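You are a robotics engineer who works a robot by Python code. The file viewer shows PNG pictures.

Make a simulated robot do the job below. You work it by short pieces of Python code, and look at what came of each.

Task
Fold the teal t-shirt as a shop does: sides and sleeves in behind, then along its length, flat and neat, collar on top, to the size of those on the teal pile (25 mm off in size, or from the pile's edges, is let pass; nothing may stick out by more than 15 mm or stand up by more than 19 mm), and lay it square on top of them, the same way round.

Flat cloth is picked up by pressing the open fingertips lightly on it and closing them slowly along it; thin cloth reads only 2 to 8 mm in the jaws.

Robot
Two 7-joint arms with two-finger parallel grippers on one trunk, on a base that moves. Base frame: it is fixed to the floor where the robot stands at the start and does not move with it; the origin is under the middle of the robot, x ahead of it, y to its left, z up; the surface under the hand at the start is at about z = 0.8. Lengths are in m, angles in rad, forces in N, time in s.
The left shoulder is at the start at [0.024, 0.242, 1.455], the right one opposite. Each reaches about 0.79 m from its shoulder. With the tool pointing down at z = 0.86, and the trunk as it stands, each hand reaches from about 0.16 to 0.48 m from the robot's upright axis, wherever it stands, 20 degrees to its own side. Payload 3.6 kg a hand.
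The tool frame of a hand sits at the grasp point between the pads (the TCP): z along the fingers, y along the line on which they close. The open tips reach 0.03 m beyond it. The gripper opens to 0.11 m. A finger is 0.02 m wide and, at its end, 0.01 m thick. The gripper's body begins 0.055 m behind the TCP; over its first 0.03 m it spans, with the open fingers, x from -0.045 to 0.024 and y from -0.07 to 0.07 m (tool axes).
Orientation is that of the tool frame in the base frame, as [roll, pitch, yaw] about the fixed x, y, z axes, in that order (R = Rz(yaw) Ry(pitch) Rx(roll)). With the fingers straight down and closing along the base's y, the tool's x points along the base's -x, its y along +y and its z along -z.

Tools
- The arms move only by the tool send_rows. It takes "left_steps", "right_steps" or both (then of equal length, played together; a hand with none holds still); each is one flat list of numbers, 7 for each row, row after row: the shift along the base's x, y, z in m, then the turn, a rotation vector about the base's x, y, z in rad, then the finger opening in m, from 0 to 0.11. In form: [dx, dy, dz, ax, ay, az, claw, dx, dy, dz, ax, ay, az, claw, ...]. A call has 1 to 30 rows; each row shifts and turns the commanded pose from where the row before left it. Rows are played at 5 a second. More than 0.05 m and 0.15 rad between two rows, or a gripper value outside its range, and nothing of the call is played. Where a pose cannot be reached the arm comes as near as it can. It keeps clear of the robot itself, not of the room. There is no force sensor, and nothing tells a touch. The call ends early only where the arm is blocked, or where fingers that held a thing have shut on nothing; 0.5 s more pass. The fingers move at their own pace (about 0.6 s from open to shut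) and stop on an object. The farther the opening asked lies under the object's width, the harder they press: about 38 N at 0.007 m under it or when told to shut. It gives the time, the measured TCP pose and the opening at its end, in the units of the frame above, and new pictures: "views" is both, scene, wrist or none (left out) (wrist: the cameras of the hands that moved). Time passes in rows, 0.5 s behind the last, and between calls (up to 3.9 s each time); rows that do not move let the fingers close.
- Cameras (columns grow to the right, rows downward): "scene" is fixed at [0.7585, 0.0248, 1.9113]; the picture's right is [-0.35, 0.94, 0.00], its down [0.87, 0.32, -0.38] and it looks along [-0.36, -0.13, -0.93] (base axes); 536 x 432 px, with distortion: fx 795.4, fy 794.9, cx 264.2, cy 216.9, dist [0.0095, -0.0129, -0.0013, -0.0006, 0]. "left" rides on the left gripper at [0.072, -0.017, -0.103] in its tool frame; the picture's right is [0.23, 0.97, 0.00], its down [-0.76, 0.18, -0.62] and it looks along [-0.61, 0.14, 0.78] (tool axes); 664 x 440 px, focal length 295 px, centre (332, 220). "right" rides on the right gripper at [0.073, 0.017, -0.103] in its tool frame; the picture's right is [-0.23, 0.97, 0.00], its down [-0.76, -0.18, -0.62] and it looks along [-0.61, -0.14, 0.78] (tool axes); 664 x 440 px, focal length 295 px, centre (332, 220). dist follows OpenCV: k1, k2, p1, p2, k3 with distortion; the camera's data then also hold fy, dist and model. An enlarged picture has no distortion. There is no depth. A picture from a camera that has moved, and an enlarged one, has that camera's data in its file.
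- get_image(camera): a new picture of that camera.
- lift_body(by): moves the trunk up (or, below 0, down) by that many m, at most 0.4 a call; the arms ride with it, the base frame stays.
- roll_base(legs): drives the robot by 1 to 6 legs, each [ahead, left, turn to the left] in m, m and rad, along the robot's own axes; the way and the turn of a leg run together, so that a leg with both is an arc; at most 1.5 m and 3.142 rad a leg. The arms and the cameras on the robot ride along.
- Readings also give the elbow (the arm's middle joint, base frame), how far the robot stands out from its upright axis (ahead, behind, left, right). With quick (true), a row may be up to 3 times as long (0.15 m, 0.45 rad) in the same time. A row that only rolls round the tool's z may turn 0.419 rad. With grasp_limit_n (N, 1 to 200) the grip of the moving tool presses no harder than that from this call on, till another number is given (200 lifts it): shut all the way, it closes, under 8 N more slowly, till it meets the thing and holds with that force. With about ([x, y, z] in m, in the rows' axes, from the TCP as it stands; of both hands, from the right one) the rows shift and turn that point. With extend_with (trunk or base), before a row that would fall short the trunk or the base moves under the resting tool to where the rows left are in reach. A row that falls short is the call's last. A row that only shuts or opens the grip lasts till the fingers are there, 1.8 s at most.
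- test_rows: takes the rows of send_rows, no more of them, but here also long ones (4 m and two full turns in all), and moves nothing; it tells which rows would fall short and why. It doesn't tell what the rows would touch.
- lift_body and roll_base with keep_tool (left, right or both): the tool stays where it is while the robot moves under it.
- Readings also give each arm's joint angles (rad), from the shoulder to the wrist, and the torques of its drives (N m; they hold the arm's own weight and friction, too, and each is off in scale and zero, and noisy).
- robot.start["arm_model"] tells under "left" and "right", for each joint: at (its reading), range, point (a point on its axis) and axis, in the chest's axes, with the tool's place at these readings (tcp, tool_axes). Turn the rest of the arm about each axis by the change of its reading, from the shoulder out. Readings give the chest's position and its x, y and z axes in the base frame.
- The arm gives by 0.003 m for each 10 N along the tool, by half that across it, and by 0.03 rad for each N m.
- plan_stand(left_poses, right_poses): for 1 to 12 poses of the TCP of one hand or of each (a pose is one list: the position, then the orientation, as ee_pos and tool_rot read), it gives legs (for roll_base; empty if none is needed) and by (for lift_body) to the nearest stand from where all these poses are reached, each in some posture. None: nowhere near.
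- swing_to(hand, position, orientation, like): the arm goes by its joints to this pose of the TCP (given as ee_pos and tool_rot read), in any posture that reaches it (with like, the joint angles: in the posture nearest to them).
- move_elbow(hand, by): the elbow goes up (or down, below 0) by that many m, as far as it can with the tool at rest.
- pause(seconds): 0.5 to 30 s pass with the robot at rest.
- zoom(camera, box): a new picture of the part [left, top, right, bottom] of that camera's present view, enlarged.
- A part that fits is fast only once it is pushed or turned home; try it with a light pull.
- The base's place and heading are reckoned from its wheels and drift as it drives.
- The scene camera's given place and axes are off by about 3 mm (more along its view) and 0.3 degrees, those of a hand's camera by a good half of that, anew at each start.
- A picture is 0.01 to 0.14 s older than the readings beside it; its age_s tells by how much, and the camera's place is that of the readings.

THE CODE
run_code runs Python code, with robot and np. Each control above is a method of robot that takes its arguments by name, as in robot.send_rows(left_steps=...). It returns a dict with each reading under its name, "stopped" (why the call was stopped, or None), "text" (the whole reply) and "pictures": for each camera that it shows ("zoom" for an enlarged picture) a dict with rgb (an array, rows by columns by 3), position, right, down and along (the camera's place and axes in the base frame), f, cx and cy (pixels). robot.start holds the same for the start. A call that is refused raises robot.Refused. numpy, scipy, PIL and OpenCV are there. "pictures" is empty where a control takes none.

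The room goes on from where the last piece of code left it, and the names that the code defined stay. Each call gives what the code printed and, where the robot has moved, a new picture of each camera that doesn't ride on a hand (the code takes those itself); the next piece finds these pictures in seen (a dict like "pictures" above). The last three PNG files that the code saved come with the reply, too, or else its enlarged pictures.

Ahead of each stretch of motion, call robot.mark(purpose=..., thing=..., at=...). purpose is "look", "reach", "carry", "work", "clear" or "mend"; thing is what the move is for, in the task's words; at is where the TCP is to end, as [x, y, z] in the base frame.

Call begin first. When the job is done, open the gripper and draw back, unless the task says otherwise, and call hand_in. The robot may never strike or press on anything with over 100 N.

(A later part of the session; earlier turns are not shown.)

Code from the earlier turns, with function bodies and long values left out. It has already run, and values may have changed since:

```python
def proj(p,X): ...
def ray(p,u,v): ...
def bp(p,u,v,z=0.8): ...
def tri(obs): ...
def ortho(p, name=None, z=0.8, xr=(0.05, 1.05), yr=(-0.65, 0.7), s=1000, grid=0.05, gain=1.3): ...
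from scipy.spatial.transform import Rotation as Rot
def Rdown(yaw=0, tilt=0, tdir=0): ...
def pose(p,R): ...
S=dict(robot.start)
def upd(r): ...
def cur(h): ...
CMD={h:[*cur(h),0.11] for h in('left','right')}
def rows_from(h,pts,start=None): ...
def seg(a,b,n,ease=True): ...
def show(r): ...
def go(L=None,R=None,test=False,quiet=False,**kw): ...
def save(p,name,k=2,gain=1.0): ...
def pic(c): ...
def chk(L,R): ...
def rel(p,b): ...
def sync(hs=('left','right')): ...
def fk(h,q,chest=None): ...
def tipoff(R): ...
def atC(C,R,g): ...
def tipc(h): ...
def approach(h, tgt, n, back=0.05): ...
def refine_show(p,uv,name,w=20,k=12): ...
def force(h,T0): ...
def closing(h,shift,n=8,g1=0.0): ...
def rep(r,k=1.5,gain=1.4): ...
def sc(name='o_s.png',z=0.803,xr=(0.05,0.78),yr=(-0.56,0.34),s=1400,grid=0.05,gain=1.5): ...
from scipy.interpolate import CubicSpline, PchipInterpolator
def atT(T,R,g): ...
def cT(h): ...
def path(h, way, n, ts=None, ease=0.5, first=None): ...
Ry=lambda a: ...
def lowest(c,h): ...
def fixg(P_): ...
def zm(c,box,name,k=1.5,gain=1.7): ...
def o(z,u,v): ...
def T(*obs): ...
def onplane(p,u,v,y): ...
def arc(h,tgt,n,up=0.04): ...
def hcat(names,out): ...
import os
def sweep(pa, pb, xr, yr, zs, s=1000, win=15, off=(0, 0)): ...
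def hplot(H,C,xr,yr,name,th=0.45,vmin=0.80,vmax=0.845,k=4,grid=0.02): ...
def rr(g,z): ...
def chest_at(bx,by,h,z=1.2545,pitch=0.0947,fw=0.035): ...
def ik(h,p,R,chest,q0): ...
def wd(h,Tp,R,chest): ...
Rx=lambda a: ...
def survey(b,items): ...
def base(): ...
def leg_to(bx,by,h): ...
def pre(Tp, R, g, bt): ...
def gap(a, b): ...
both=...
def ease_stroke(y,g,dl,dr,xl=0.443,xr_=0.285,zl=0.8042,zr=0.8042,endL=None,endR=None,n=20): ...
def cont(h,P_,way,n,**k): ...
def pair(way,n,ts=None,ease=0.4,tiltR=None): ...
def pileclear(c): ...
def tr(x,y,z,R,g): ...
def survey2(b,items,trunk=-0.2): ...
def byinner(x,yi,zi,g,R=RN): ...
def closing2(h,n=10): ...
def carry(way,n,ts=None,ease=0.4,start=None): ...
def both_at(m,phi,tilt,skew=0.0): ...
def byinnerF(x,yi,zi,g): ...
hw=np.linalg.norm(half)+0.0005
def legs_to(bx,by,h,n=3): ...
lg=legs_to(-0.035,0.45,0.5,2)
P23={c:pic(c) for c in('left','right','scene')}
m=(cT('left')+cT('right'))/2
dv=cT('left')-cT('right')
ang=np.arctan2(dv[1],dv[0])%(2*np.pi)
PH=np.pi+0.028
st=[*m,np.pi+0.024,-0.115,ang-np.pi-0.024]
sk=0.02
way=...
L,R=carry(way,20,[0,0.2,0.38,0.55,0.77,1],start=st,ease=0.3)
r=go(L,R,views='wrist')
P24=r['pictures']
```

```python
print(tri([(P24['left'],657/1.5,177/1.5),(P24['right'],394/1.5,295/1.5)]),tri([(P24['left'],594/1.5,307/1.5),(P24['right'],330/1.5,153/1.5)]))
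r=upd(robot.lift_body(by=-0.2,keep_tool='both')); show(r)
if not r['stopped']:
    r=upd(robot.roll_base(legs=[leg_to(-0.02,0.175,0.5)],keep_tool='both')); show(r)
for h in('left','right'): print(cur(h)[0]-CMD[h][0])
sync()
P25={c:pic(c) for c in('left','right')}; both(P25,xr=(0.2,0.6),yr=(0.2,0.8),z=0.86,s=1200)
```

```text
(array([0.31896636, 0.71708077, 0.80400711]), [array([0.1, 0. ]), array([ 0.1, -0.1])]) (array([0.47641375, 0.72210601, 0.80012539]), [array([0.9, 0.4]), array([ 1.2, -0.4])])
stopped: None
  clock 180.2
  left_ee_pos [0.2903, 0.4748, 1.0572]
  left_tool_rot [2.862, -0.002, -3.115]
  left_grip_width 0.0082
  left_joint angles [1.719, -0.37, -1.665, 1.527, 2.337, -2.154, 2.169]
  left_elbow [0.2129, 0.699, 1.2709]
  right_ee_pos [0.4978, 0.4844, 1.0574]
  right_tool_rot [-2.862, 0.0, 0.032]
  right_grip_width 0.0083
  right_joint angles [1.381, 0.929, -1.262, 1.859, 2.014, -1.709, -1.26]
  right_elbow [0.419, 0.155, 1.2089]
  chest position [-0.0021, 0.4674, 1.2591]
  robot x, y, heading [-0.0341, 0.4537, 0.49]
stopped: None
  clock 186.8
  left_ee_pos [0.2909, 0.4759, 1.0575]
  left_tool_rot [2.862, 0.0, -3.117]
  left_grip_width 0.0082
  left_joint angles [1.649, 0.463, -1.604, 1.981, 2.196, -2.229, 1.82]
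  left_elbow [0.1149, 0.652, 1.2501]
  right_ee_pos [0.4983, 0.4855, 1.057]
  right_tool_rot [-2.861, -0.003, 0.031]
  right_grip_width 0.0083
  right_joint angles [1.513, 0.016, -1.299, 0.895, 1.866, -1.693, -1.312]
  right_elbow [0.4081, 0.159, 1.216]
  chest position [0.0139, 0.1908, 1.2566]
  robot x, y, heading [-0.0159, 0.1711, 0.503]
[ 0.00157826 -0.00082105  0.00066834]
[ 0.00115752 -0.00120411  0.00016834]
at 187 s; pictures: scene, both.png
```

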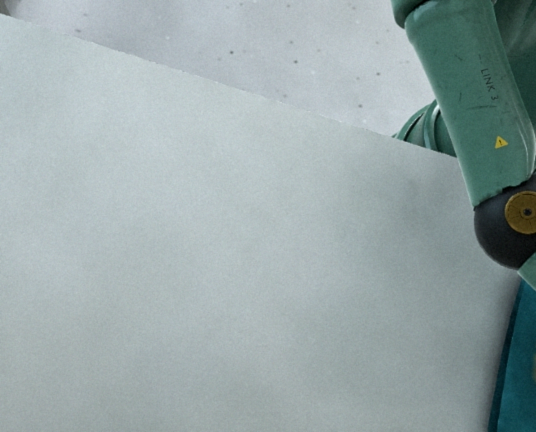

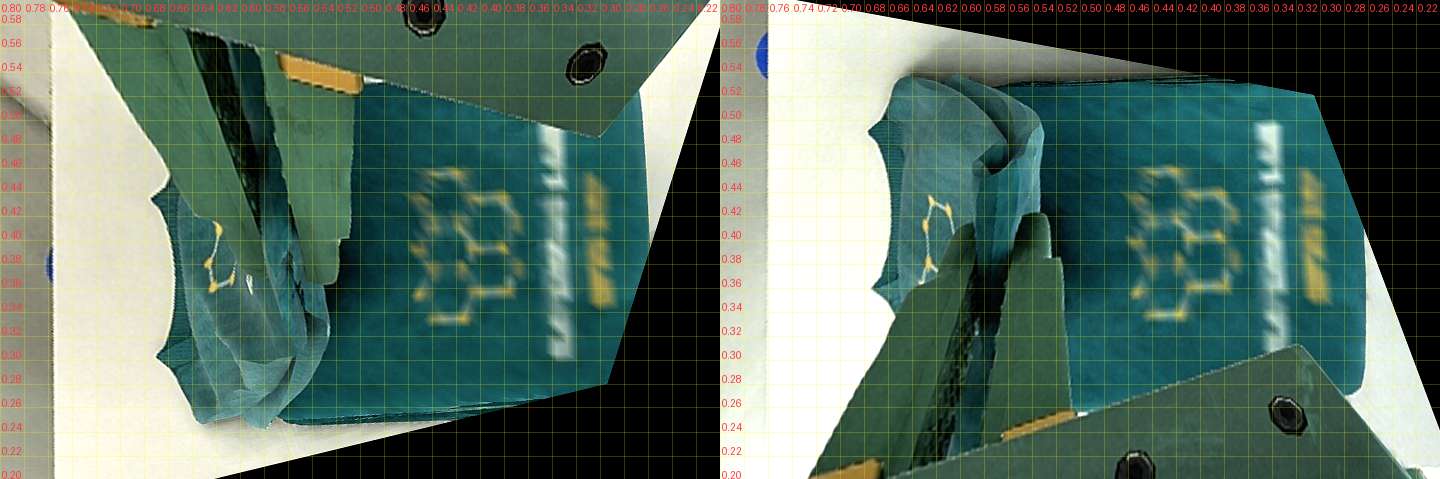

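```python
import inspect
print(S.keys())
P={c:pic(c) for c in ('left','right','scene')}
print({k:type(v) for k,v in P.items()})
```

```text
dict_keys(['stopped', 'text', 'clock', 'left_ee_pos', 'left_tool_rot', 'left_grip_width', 'left_joint angles', 'left_joint torques', 'left_elbow', 'right_ee_pos', 'right_tool_rot', 'right_grip_width', 'right_joint angles', 'right_joint torques', 'right_elbow', 'trunk travel left (down, up)', 'robot x, y, heading', 'stands out', 'chest position', 'chest axes', 'pictures', 'arm_model', "left joints allow a turn about the tool's z of", "right joints allow a turn about the tool's z of"])
{'left': <class 'dict'>, 'right': <class 'dict'>, 'scene': <class 'dict'>}
at 187 s; pictures: none, as the robot has not moved
```

```python
save(P['left'],'left.png',1.5,1.5); save(P['right'],'right.png',1.5,1.5); save(P['scene'],'scene.png',2,1.4)
print(hw,PH,cT('left'),cT('right'))
st=[0.394,0.489,1.028,PH,-0.28,0.02]
a,b=both_at(st[:3],*st[3:]); print(a[0],b[0],(a[1]*CMD['left'][1].inv()).magnitude(),(b[1]*CMD['right'][1].inv()).magnitude())
for tl in(-0.8,-1.0,-0.6):
    L,R=carry([[0.398,0.385,0.955,PH,-0.5,0.01],[0.402,0.294,0.878,PH,tl,0.0]],16,start=st)
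    go(L,R,test=True); print(lowest(L[-1],'left'),lowest(R[-1],'right'),gap(L[-1],R[-1]))
```

```text
0.10403018883398214 3.169592653589793 [0.29069642 0.48417642 1.02866496] [0.49812894 0.49380644 1.02817339]
[0.29008963 0.48400847 1.028     ] [0.49791037 0.49399153 1.028     ] 0.0034316090244255596 0.004284456194541428
left hand would fall short: row 16 (row 16: joint 2, 6 at its end (1 is at the shoulder); short by 0.007 m and 0.017 rad; no clear posture reaches the last pose from here; it does with the base -0.071 m ahead and -0.071 to the left; it does with the tool turned by [-0.262, 0.0, 0.0] rad about the base axes; with extend_with the robot looks for a place from which the rows are in reach)
(np.float64(0.887), np.float64(0.928), np.float64(0.971)) (np.float64(0.887), np.float64(0.928), np.float64(0.971)) 0.088
left hand would fall short: row 14, 15, 16 (row 14: joint 2, 6 at its end (1 is at the shoulder); short by 0.01 m and 0.052 rad; no clear posture reaches the last pose from here; it does with the base -0.071 m ahead and -0.071 to the left; it does with the tool turned by [-0.262, 0.0, 0.0] rad about the base axes; with extend_with the robot looks for a place from which the rows are in reach)
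(np.float64(0.865), np.float64(0.906), np.float64(0.937)) (np.float64(0.865), np.float64(0.906), np.float64(0.937)) 0.088
every row is in reach
(np.float64(0.909), np.float64(0.948), np.float64(1.0)) (np.float64(0.909), np.float64(0.948), np.float64(1.0)) 0.088
at 187 s; pictures: scene, left.png, right.png, scene.png
```

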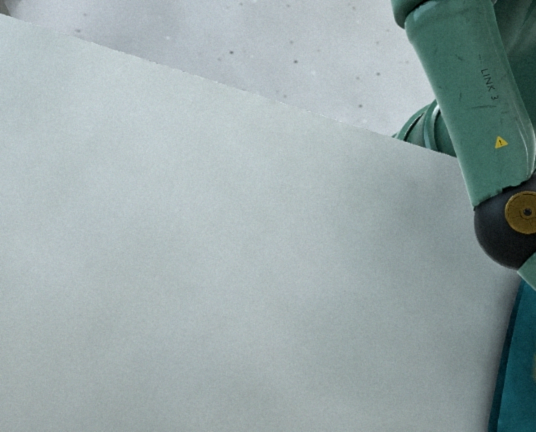

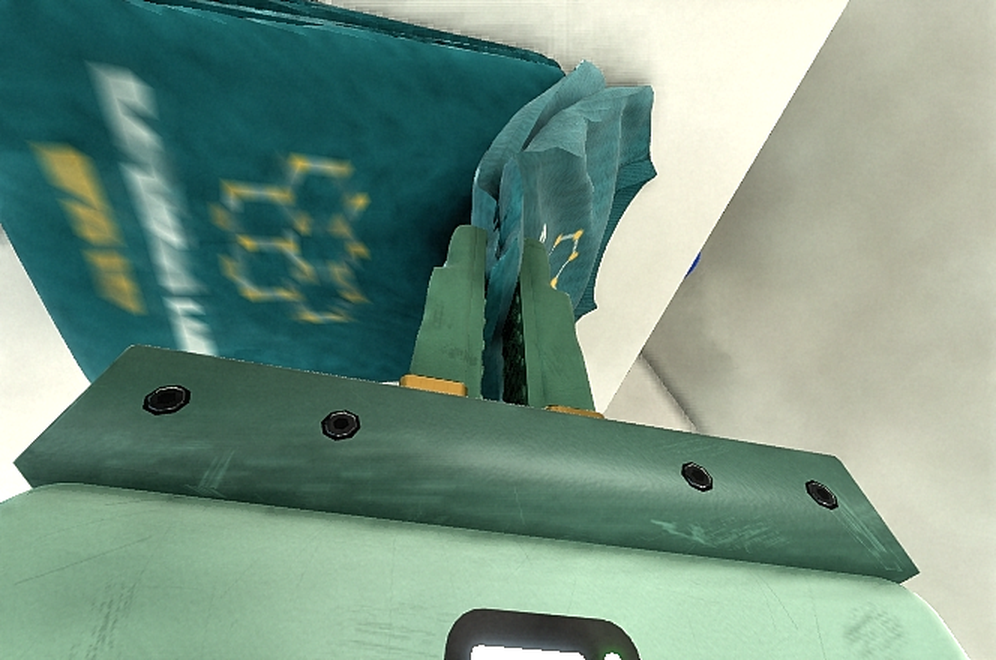

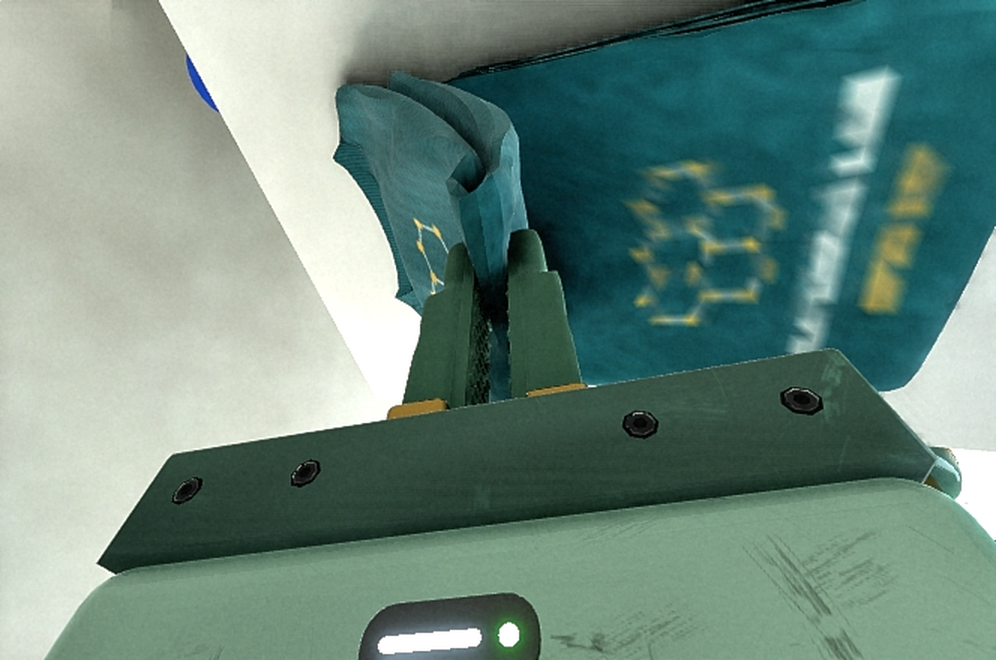

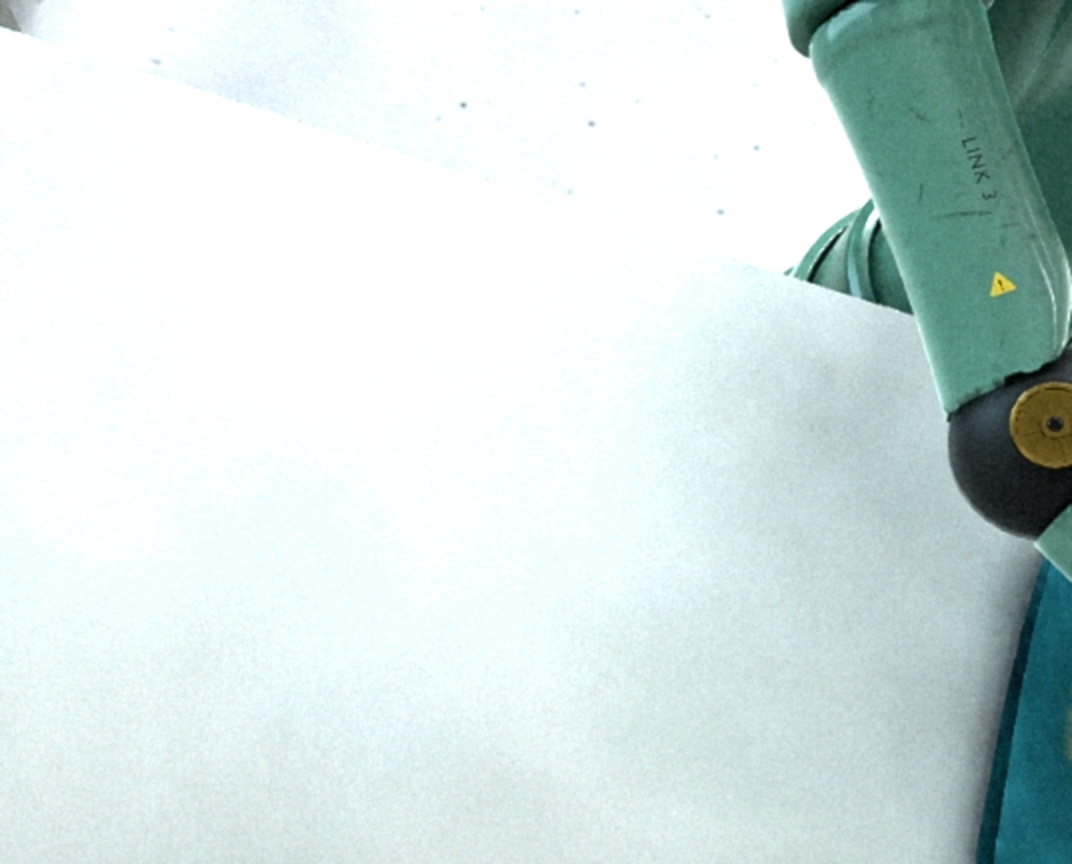

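```python
st2=[0.401,0.318,0.892,PH,-0.68,0.003]
L,R=carry([[0.398,0.395,0.957,PH,-0.5,0.01],st2],15,start=st)
r=go(L,R,test=True)
if 'every row' in r['text']:
    robot.mark(purpose='carry',thing='teal t-shirt',at=L[-1][0].tolist())
    r=go(L,R,views='wrist'); rep(r)
    P={c:pic(c) for c in ('left','right')}
    save(P['left'],'left.png',1.5,1.5); save(P['right'],'right.png',1.5,1.5)
    both(P,xr=(0.2,0.6),yr=(0.2,0.72),z=0.86,s=1500)
```

```text
every row is in reach
stopped: None
  clock 190.5
  left_ee_pos [0.2972, 0.2962, 0.9152]
  left_tool_rot [2.461, -0.002, -3.109]
  left_grip_width 0.0082
  left_joint angles [1.464, -0.367, -2.056, 1.426, 2.15, -2.281, 2.236]
  left_elbow [0.219, 0.425, 1.1869]
  right_ee_pos [0.5058, 0.303, 0.9155]
  right_tool_rot [-2.461, 0.003, 0.03]
  right_grip_width 0.0078
  right_joint angles [0.92, 0.737, -1.129, 1.632, 1.564, -1.012, -1.707]
  right_elbow [0.4069, -0.0852, 1.0969]
  chest position [0.0138, 0.1908, 1.2575]
  robot x, y, heading [-0.0159, 0.1711, 0.503]
left pos [0.2972, 0.2962, 0.9152] err [-0.0003  0.0003 -0.0001] grip 0.0082
right pos [0.5058, 0.303, 0.9155] err [0.0003 0.0006 0.0002] grip 0.0078
at 191 s; pictures: scene, left.png, right.png, both.png
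```

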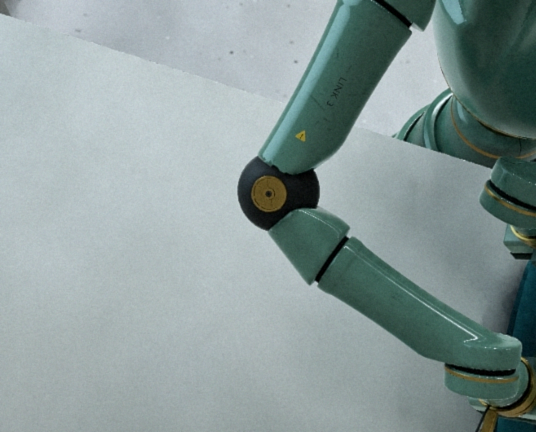

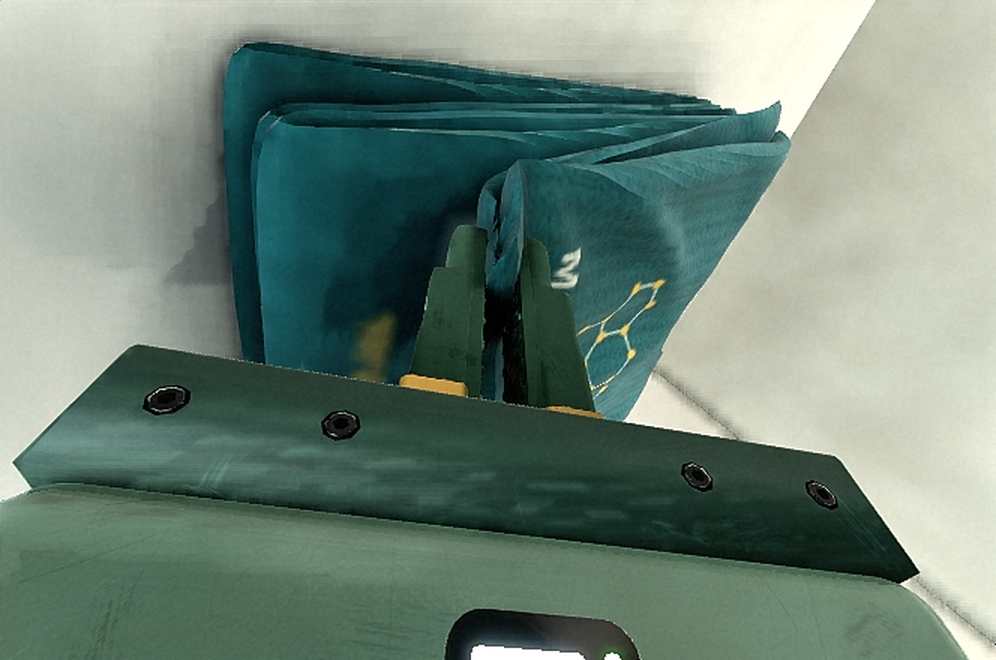

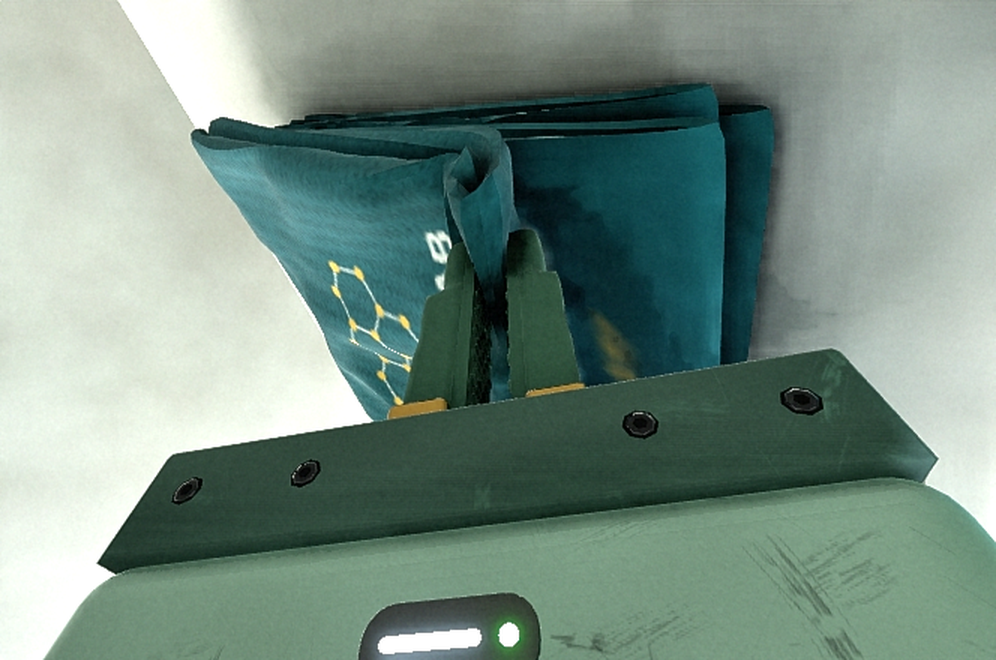

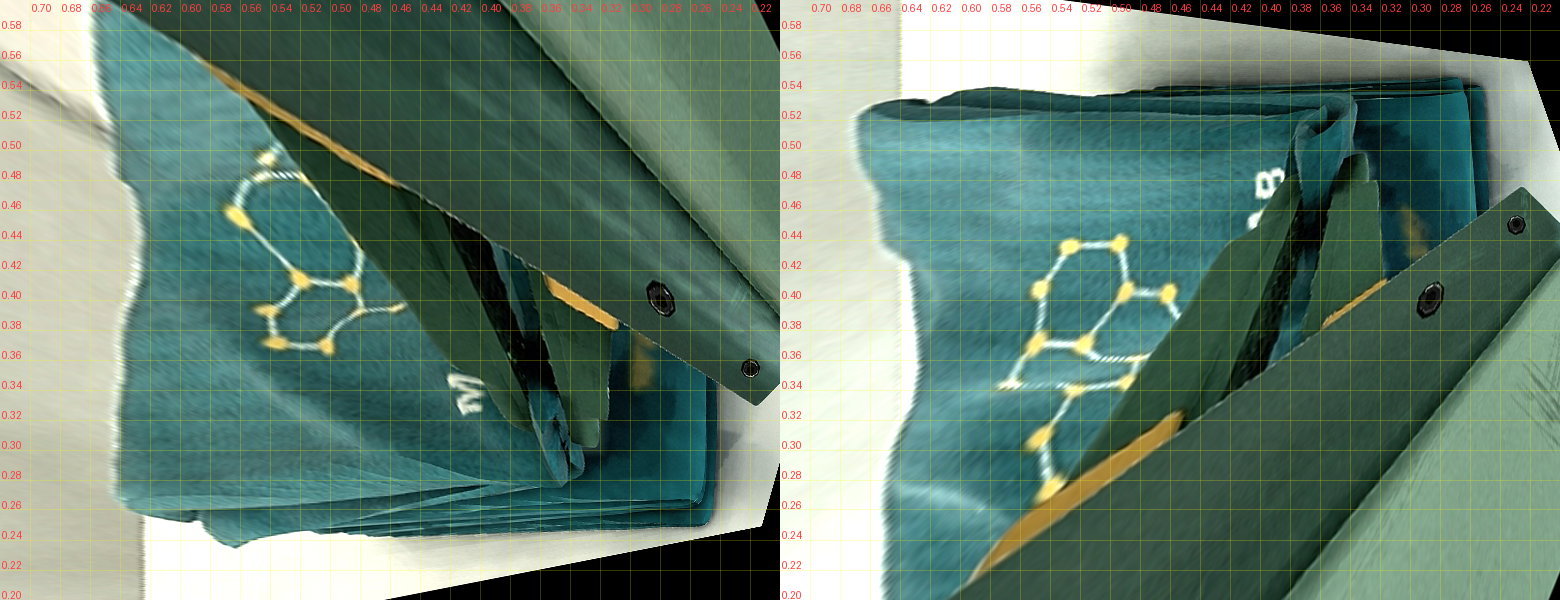

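```python
Zl=zm('left',[330,30,570,190],'zl.png',1.8,1.8); Zr=zm('right',[95,40,335,200],'zr.png',1.8,1.8)
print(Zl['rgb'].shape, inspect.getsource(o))
```

```text
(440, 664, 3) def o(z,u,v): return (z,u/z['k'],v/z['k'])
at 191 s; pictures: zl.png, zr.png
```

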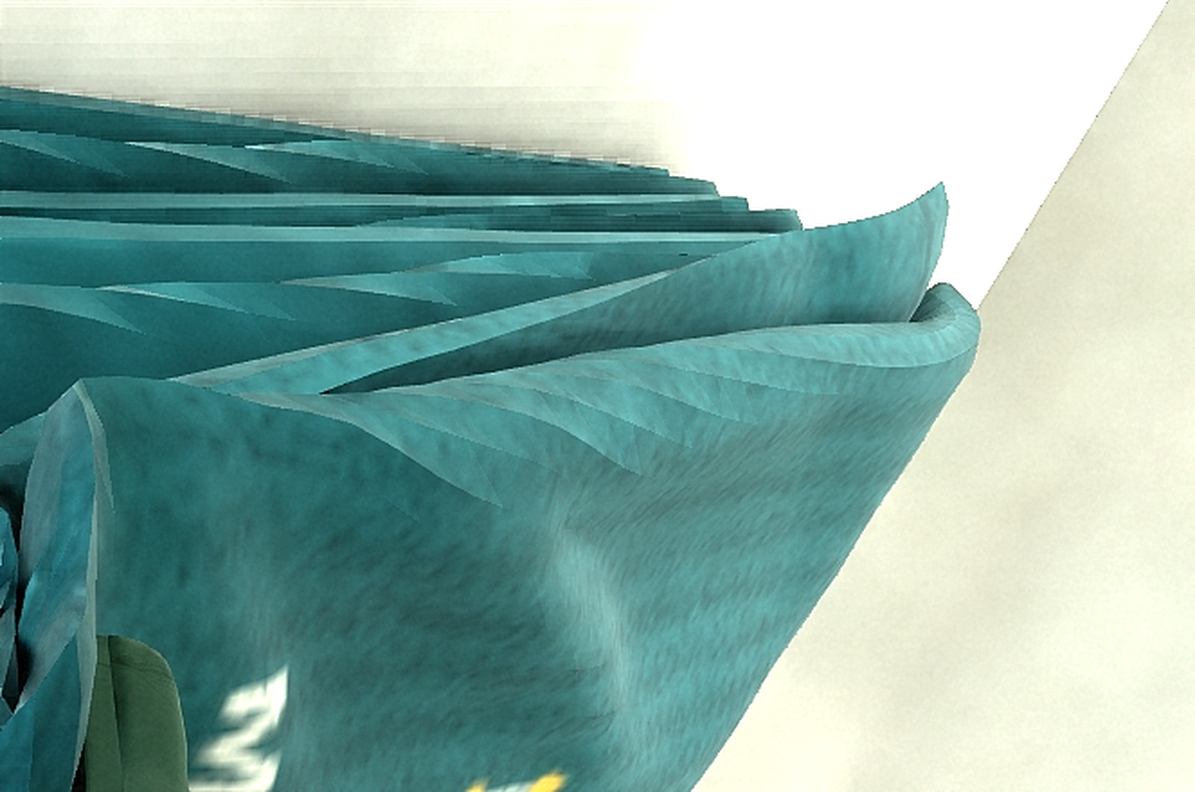

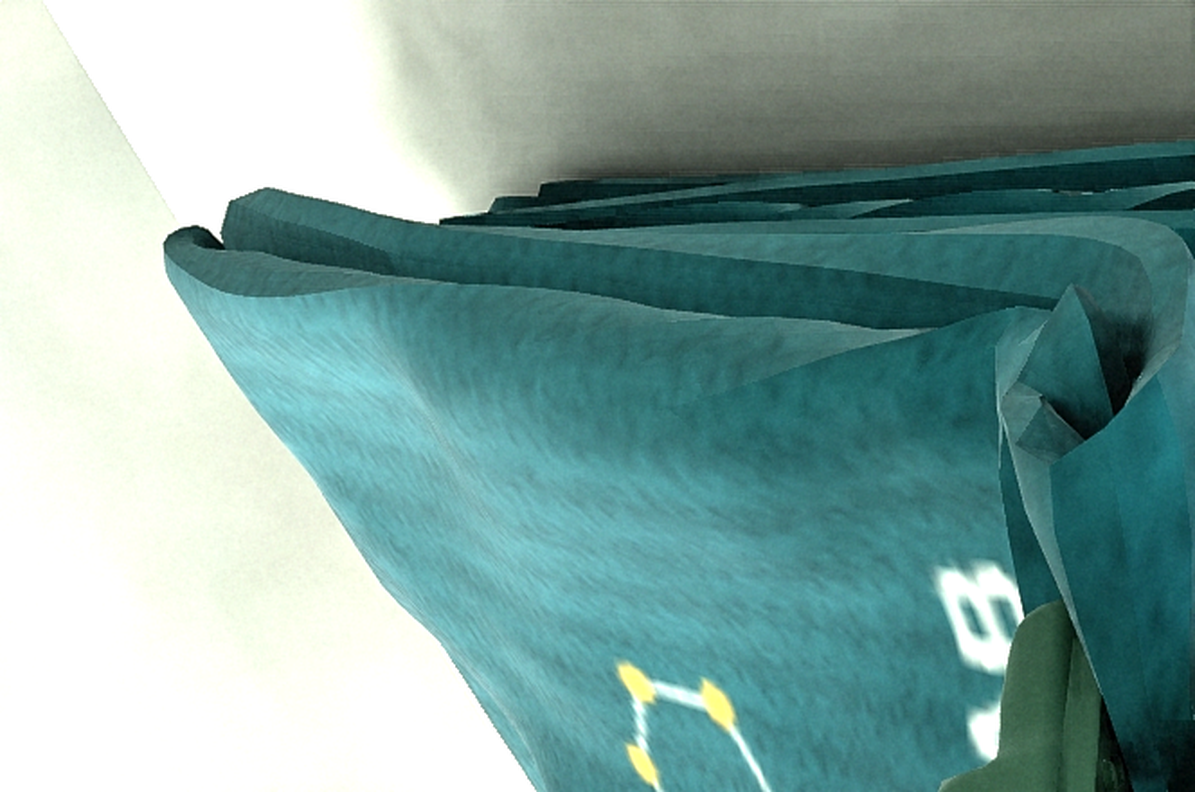

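```python
Zl0,Zr0=Zl,Zr; P0=P
print(T((Zl,942,182),(Zl,942,182)) if False else '')
for nm,Z,u,v in(('near hem',Zl,942,182),('near sh',Zl,965,300),('far hem',Zr,262,188),('far sh',Zr,178,235)):
    print(nm,[bp(*o(Z,u,v),z=z).round(3).tolist() for z in(0.845,0.855,0.865,0.875)])
for tl in(-0.76,-0.72,-0.68):
    st3=[0.403,0.294,0.879,PH,tl,0.0]
    L,R=carry([st3],5,start=st2)
    r=go(L,R,test=True)
    if 'every row' in r['text']: break
if 'every row' in r['text']:
    robot.mark(purpose='carry',thing='teal t-shirt',at=L[-1][0].tolist())
    r=go(L,R,views='wrist'); rep(r)
    P={c:pic(c) for c in ('left','right')}
    os.remove('left.png'); os.remove('right.png')
    Zl=zm('left',[180,20,570,280],'zl.png',1.8,1.8); Zr=zm('right',[95,30,485,290],'zr.png',1.8,1.8)
    both(P,xr=(0.2,0.6),yr=(0.2,0.72),z=0.865,s=1500)
```

```text
near hem [[0.235, 0.606, 0.845], [0.235, 0.578, 0.855], [0.234, 0.551, 0.865], [0.234, 0.523, 0.875]]
near sh [[0.258, 0.662, 0.845], [0.256, 0.631, 0.855], [0.254, 0.599, 0.865], [0.251, 0.568, 0.875]]
far hem [[0.537, 0.621, 0.845], [0.54, 0.593, 0.855], [0.543, 0.565, 0.865], [0.547, 0.537, 0.875]]
far sh [[0.526, 0.693, 0.845], [0.53, 0.66, 0.855], [0.534, 0.626, 0.865], [0.538, 0.593, 0.875]]
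every row is in reach
stopped: None
  clock 192.0
  left_ee_pos [0.2996, 0.27, 0.9013]
  left_tool_rot [2.384, 0.0, -3.116]
  left_grip_width 0.0082
  left_joint angles [1.176, -0.41, -1.895, 1.244, 2.262, -2.862, 2.566]
  left_elbow [0.1949, 0.3961, 1.1189]
  right_ee_pos [0.5077, 0.2767, 0.9013]
  right_tool_rot [-2.382, 0.004, 0.031]
  right_grip_width 0.0078
  right_joint angles [0.822, 0.81, -1.08, 1.642, 1.623, -0.885, -1.892]
  right_elbow [0.3939, -0.1131, 1.091]
  chest position [0.0138, 0.1907, 1.2572]
  robot x, y, heading [-0.0159, 0.1712, 0.503]
left pos [0.2996, 0.27, 0.9013] err [ 0.     -0.0004  0.0006] grip 0.0082
right pos [0.5077, 0.2767, 0.9013] err [0.0001 0.0004 0.0006] grip 0.0078
at 193 s; pictures: scene, zl.png, zr.png, both.png
```

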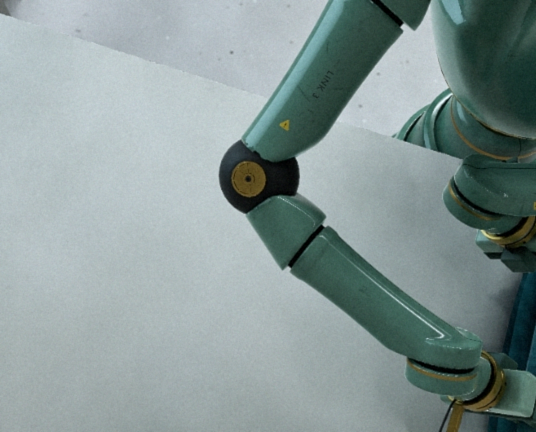

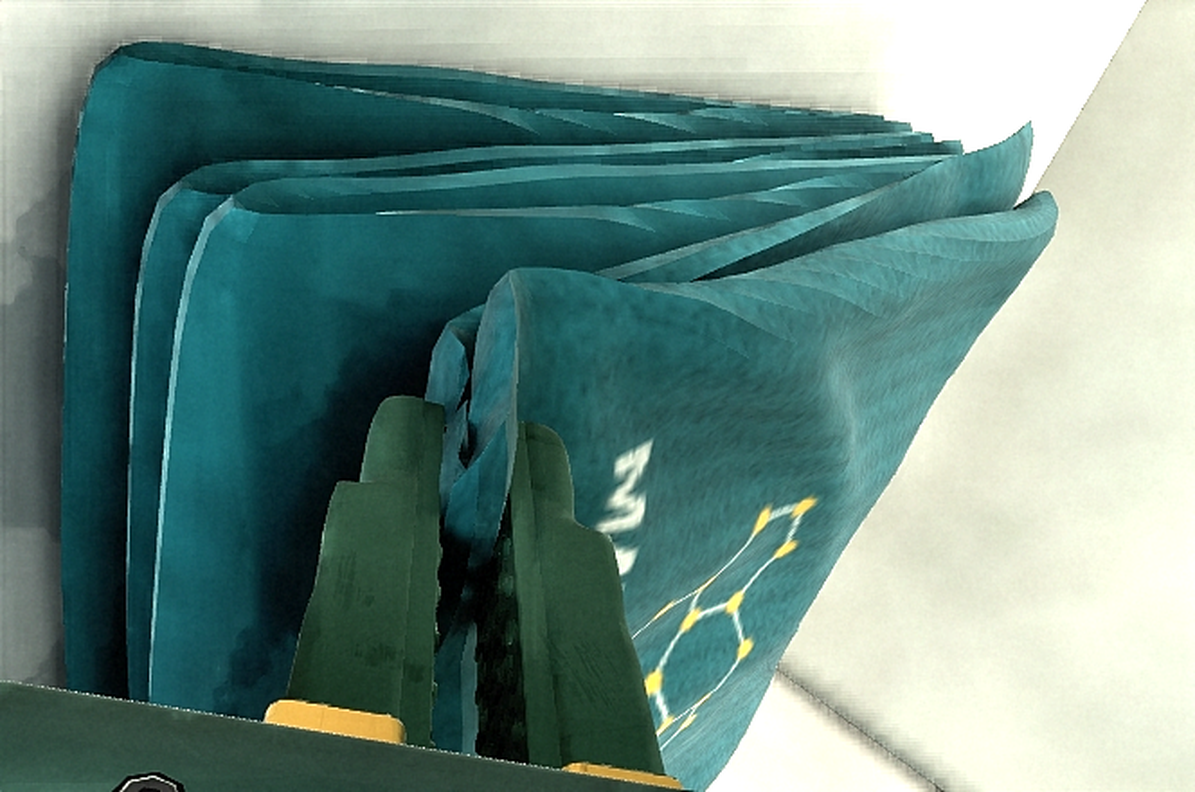

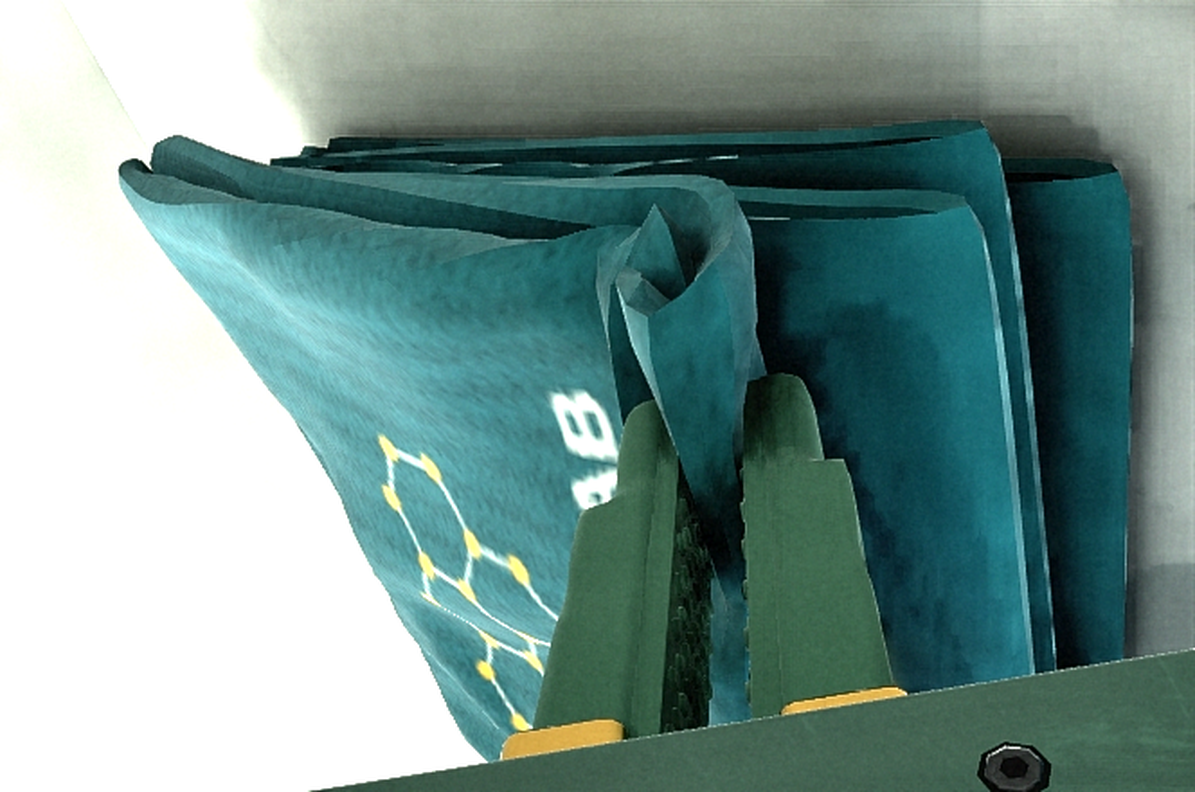

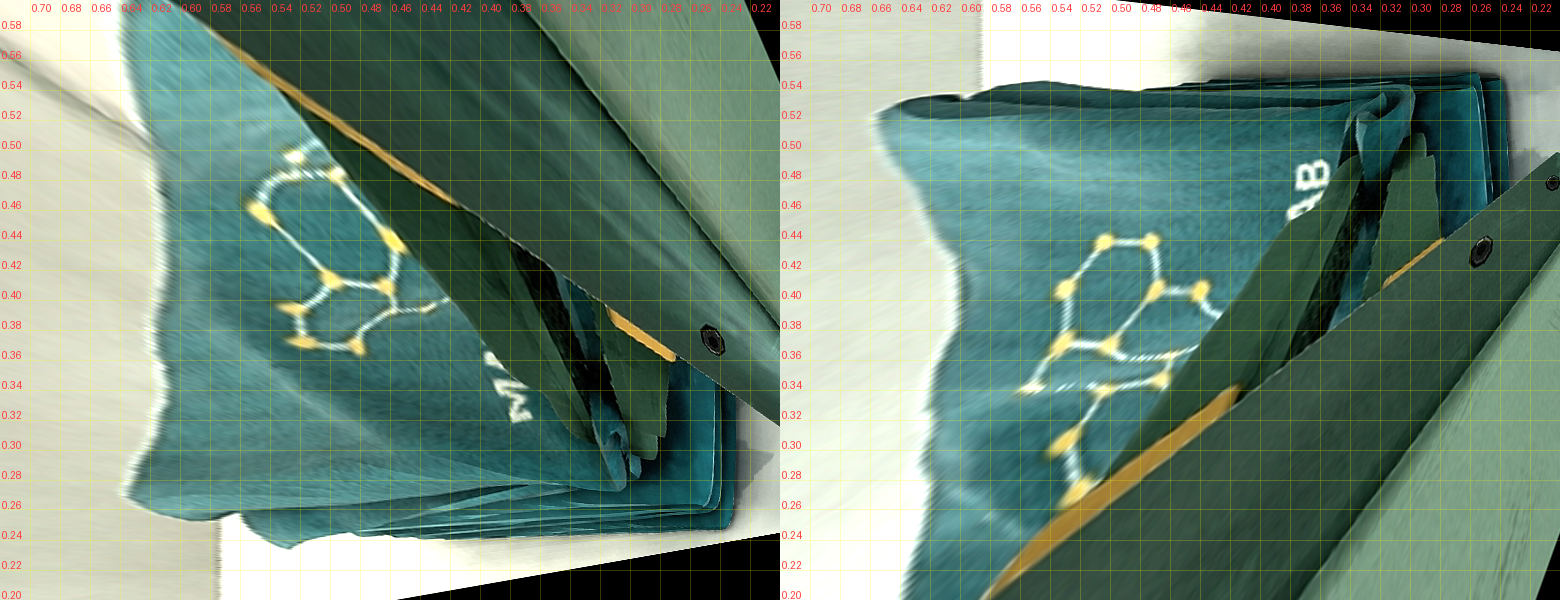

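```python
for nm,Z,u,v in(('near hem',Zl,1031,122),('near sh',Zl,1050,200),('far hem',Zr,172,136),('far sh',Zr,128,166),('pile near corner',Zl,225,203),('pile far corner',Zr,970,205)):
    print(nm,[bp(*o(Z,u,v),z=z).round(3).tolist() for z in(0.845,0.855,0.865,0.875)])
print(P['left']['position'],P['right']['position'])
xr=(0.3,0.5);yr=(0.36,0.64)
H,C=sweep(P['left'],P['right'],xr,yr,np.arange(0.845,0.9,0.001),s=1000,win=21)
hplot(H,C,xr,yr,'h.png',th=0.4,vmin=0.85,vmax=0.895)
both(P,xr=(0.2,0.6),yr=(0.2,0.72),z=0.876,s=1500)
```

```text
near hem [[0.235, 0.6, 0.845], [0.235, 0.565, 0.855], [0.234, 0.531, 0.865], [0.233, 0.496, 0.875]]
near sh [[0.261, 0.686, 0.845], [0.258, 0.644, 0.855], [0.256, 0.602, 0.865], [0.253, 0.561, 0.875]]
far hem [[0.538, 0.622, 0.845], [0.541, 0.586, 0.855], [0.545, 0.55, 0.865], [0.549, 0.514, 0.875]]
far sh [[0.523, 0.709, 0.845], [0.528, 0.666, 0.855], [0.533, 0.623, 0.865], [0.538, 0.58, 0.875]]
pile near corner [[0.27, 0.264, 0.845], [0.266, 0.257, 0.855], [0.263, 0.25, 0.865], [0.259, 0.244, 0.875]]
pile far corner [[0.534, 0.27, 0.845], [0.538, 0.264, 0.855], [0.542, 0.257, 0.865], [0.546, 0.251, 0.875]]
[0.2289 0.1852 0.9649] [0.5834 0.195  0.964 ]
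at 193 s; pictures: h.png, both.png
```

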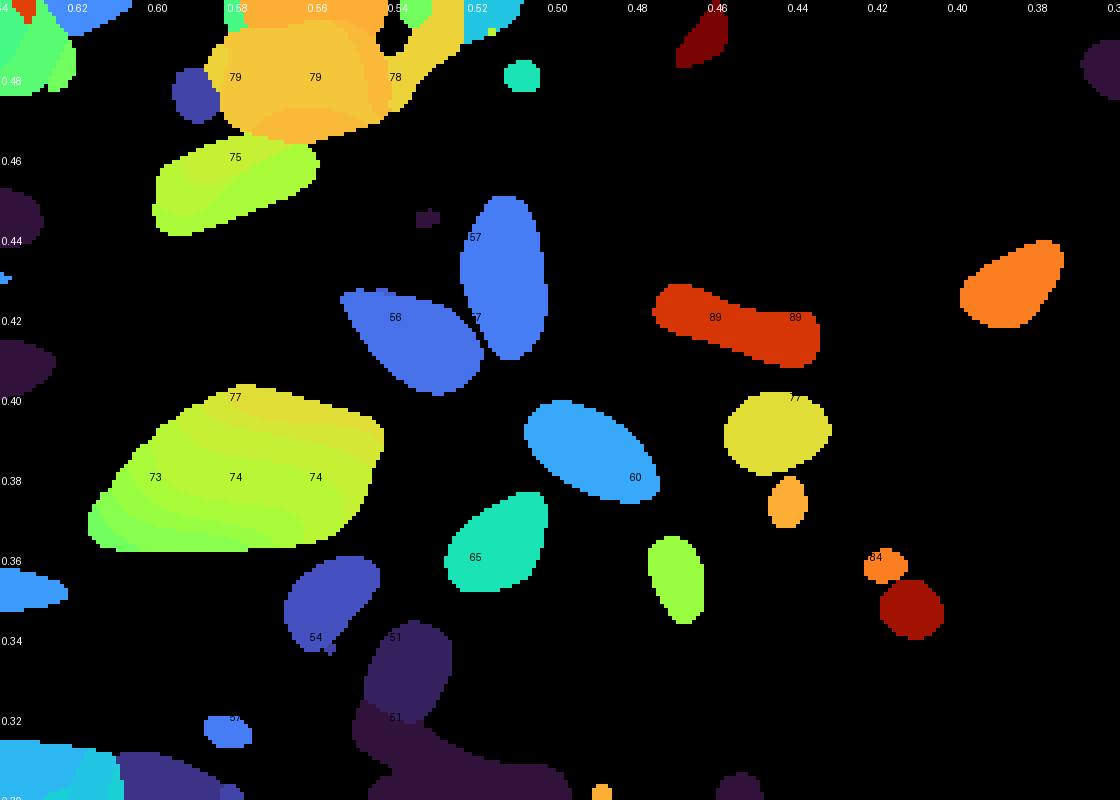

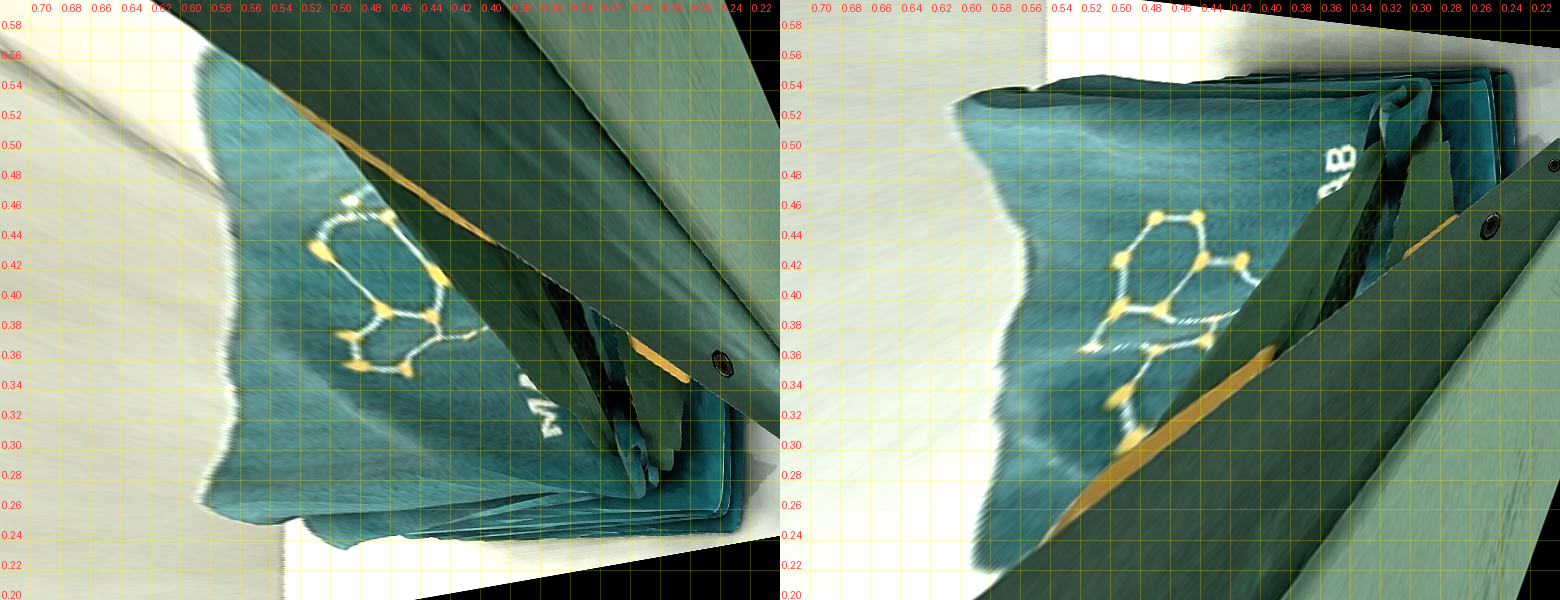

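```python
def carry_g(way,gs,n,ts,start,g0,ease=0.3):
    W=np.array([start]+way,float); f=PchipInterpolator(ts,W); L=[];R=[]
    for i in range(1,n+1):
        t=i/n; t=min(1,(1-ease)*t+ease*t*t*(3-2*t)); w=f(t); g=float(np.interp(t,ts,[g0]+gs)); a,b=both_at(w[:3],w[3],w[4],w[5]); L.append(atT(a[0],a[1],g)); R.append(atT(b[0],b[1],g))
    return L,R
s4=[0.403,0.295,0.882,PH,-0.74,0]
a,b=both_at(s4[:3],*s4[3:]); L0=[atT(a[0],a[1],0.036)]*3; R0=[atT(b[0],b[1],0.036)]*3
way=[[0.404,0.268,0.900,PH,-0.62,0],[0.405,0.252,0.935,PH,-0.48,0],[0.402,0.31,1.03,PH,-0.22,0],[0.398,0.42,1.09,PH,0,0]]
L,R=carry_g(way,[0.05,0.05,0.05,0.05],20,[0,0.25,0.42,0.72,1],s4,0.036)
L=L0+L;R=R0+R
r=go(L,R,test=True)
```

```text
every row is in reach
at 193 s; pictures: scene
```

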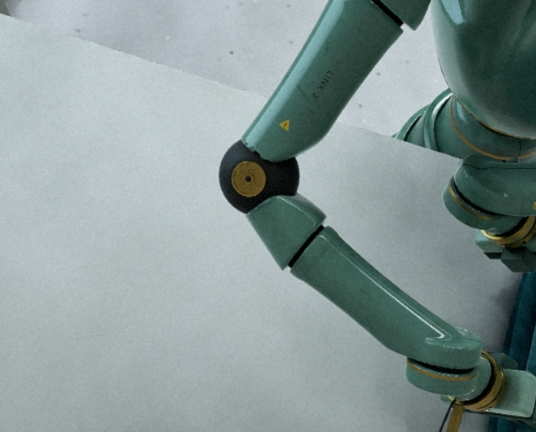

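```python
L=L[1:];R=R[1:]
k=11
robot.mark(purpose='clear',thing='teal t-shirt',at=L[k-1][0].tolist())
r=go(L[:k],R[:k],views='wrist'); rep(r); Lrest,Rrest=L[k:],R[k:]
P={c:pic(c) for c in ('left','right')}; P1=P
save(P['left'],'left.png',1.5,1.5); save(P['right'],'right.png',1.5,1.5)
both(P,xr=(0.2,0.6),yr=(0.2,0.72),z=0.876,s=1500)
```

```text
stopped: None
  clock 196.1
  left_ee_pos [0.3013, 0.2359, 0.9676]
  left_tool_rot [2.681, 0.0, -3.114]
  left_grip_width 0.051
  left_joint angles [1.405, -0.353, -1.758, 1.482, 2.208, -2.461, 2.339]
  left_elbow [0.2172, 0.425, 1.178]
  right_ee_pos [0.5095, 0.2416, 0.9676]
  right_tool_rot [-2.675, 0.0, 0.025]
  right_grip_width 0.0498
  right_joint angles [1.079, 0.892, -1.173, 1.81, 1.705, -1.335, -1.468]
  right_elbow [0.42, -0.1191, 1.1449]
  chest position [0.0139, 0.1907, 1.2566]
  robot x, y, heading [-0.0159, 0.1711, 0.503]
left pos [0.3013, 0.2359, 0.9676] err [-0.0001 -0.0004 -0.0001] grip 0.051
right pos [0.5095, 0.2416, 0.9676] err [ 0.0002 -0.0005 -0.0001] grip 0.0498
at 196 s; pictures: scene, left.png, right.png, both.png
```

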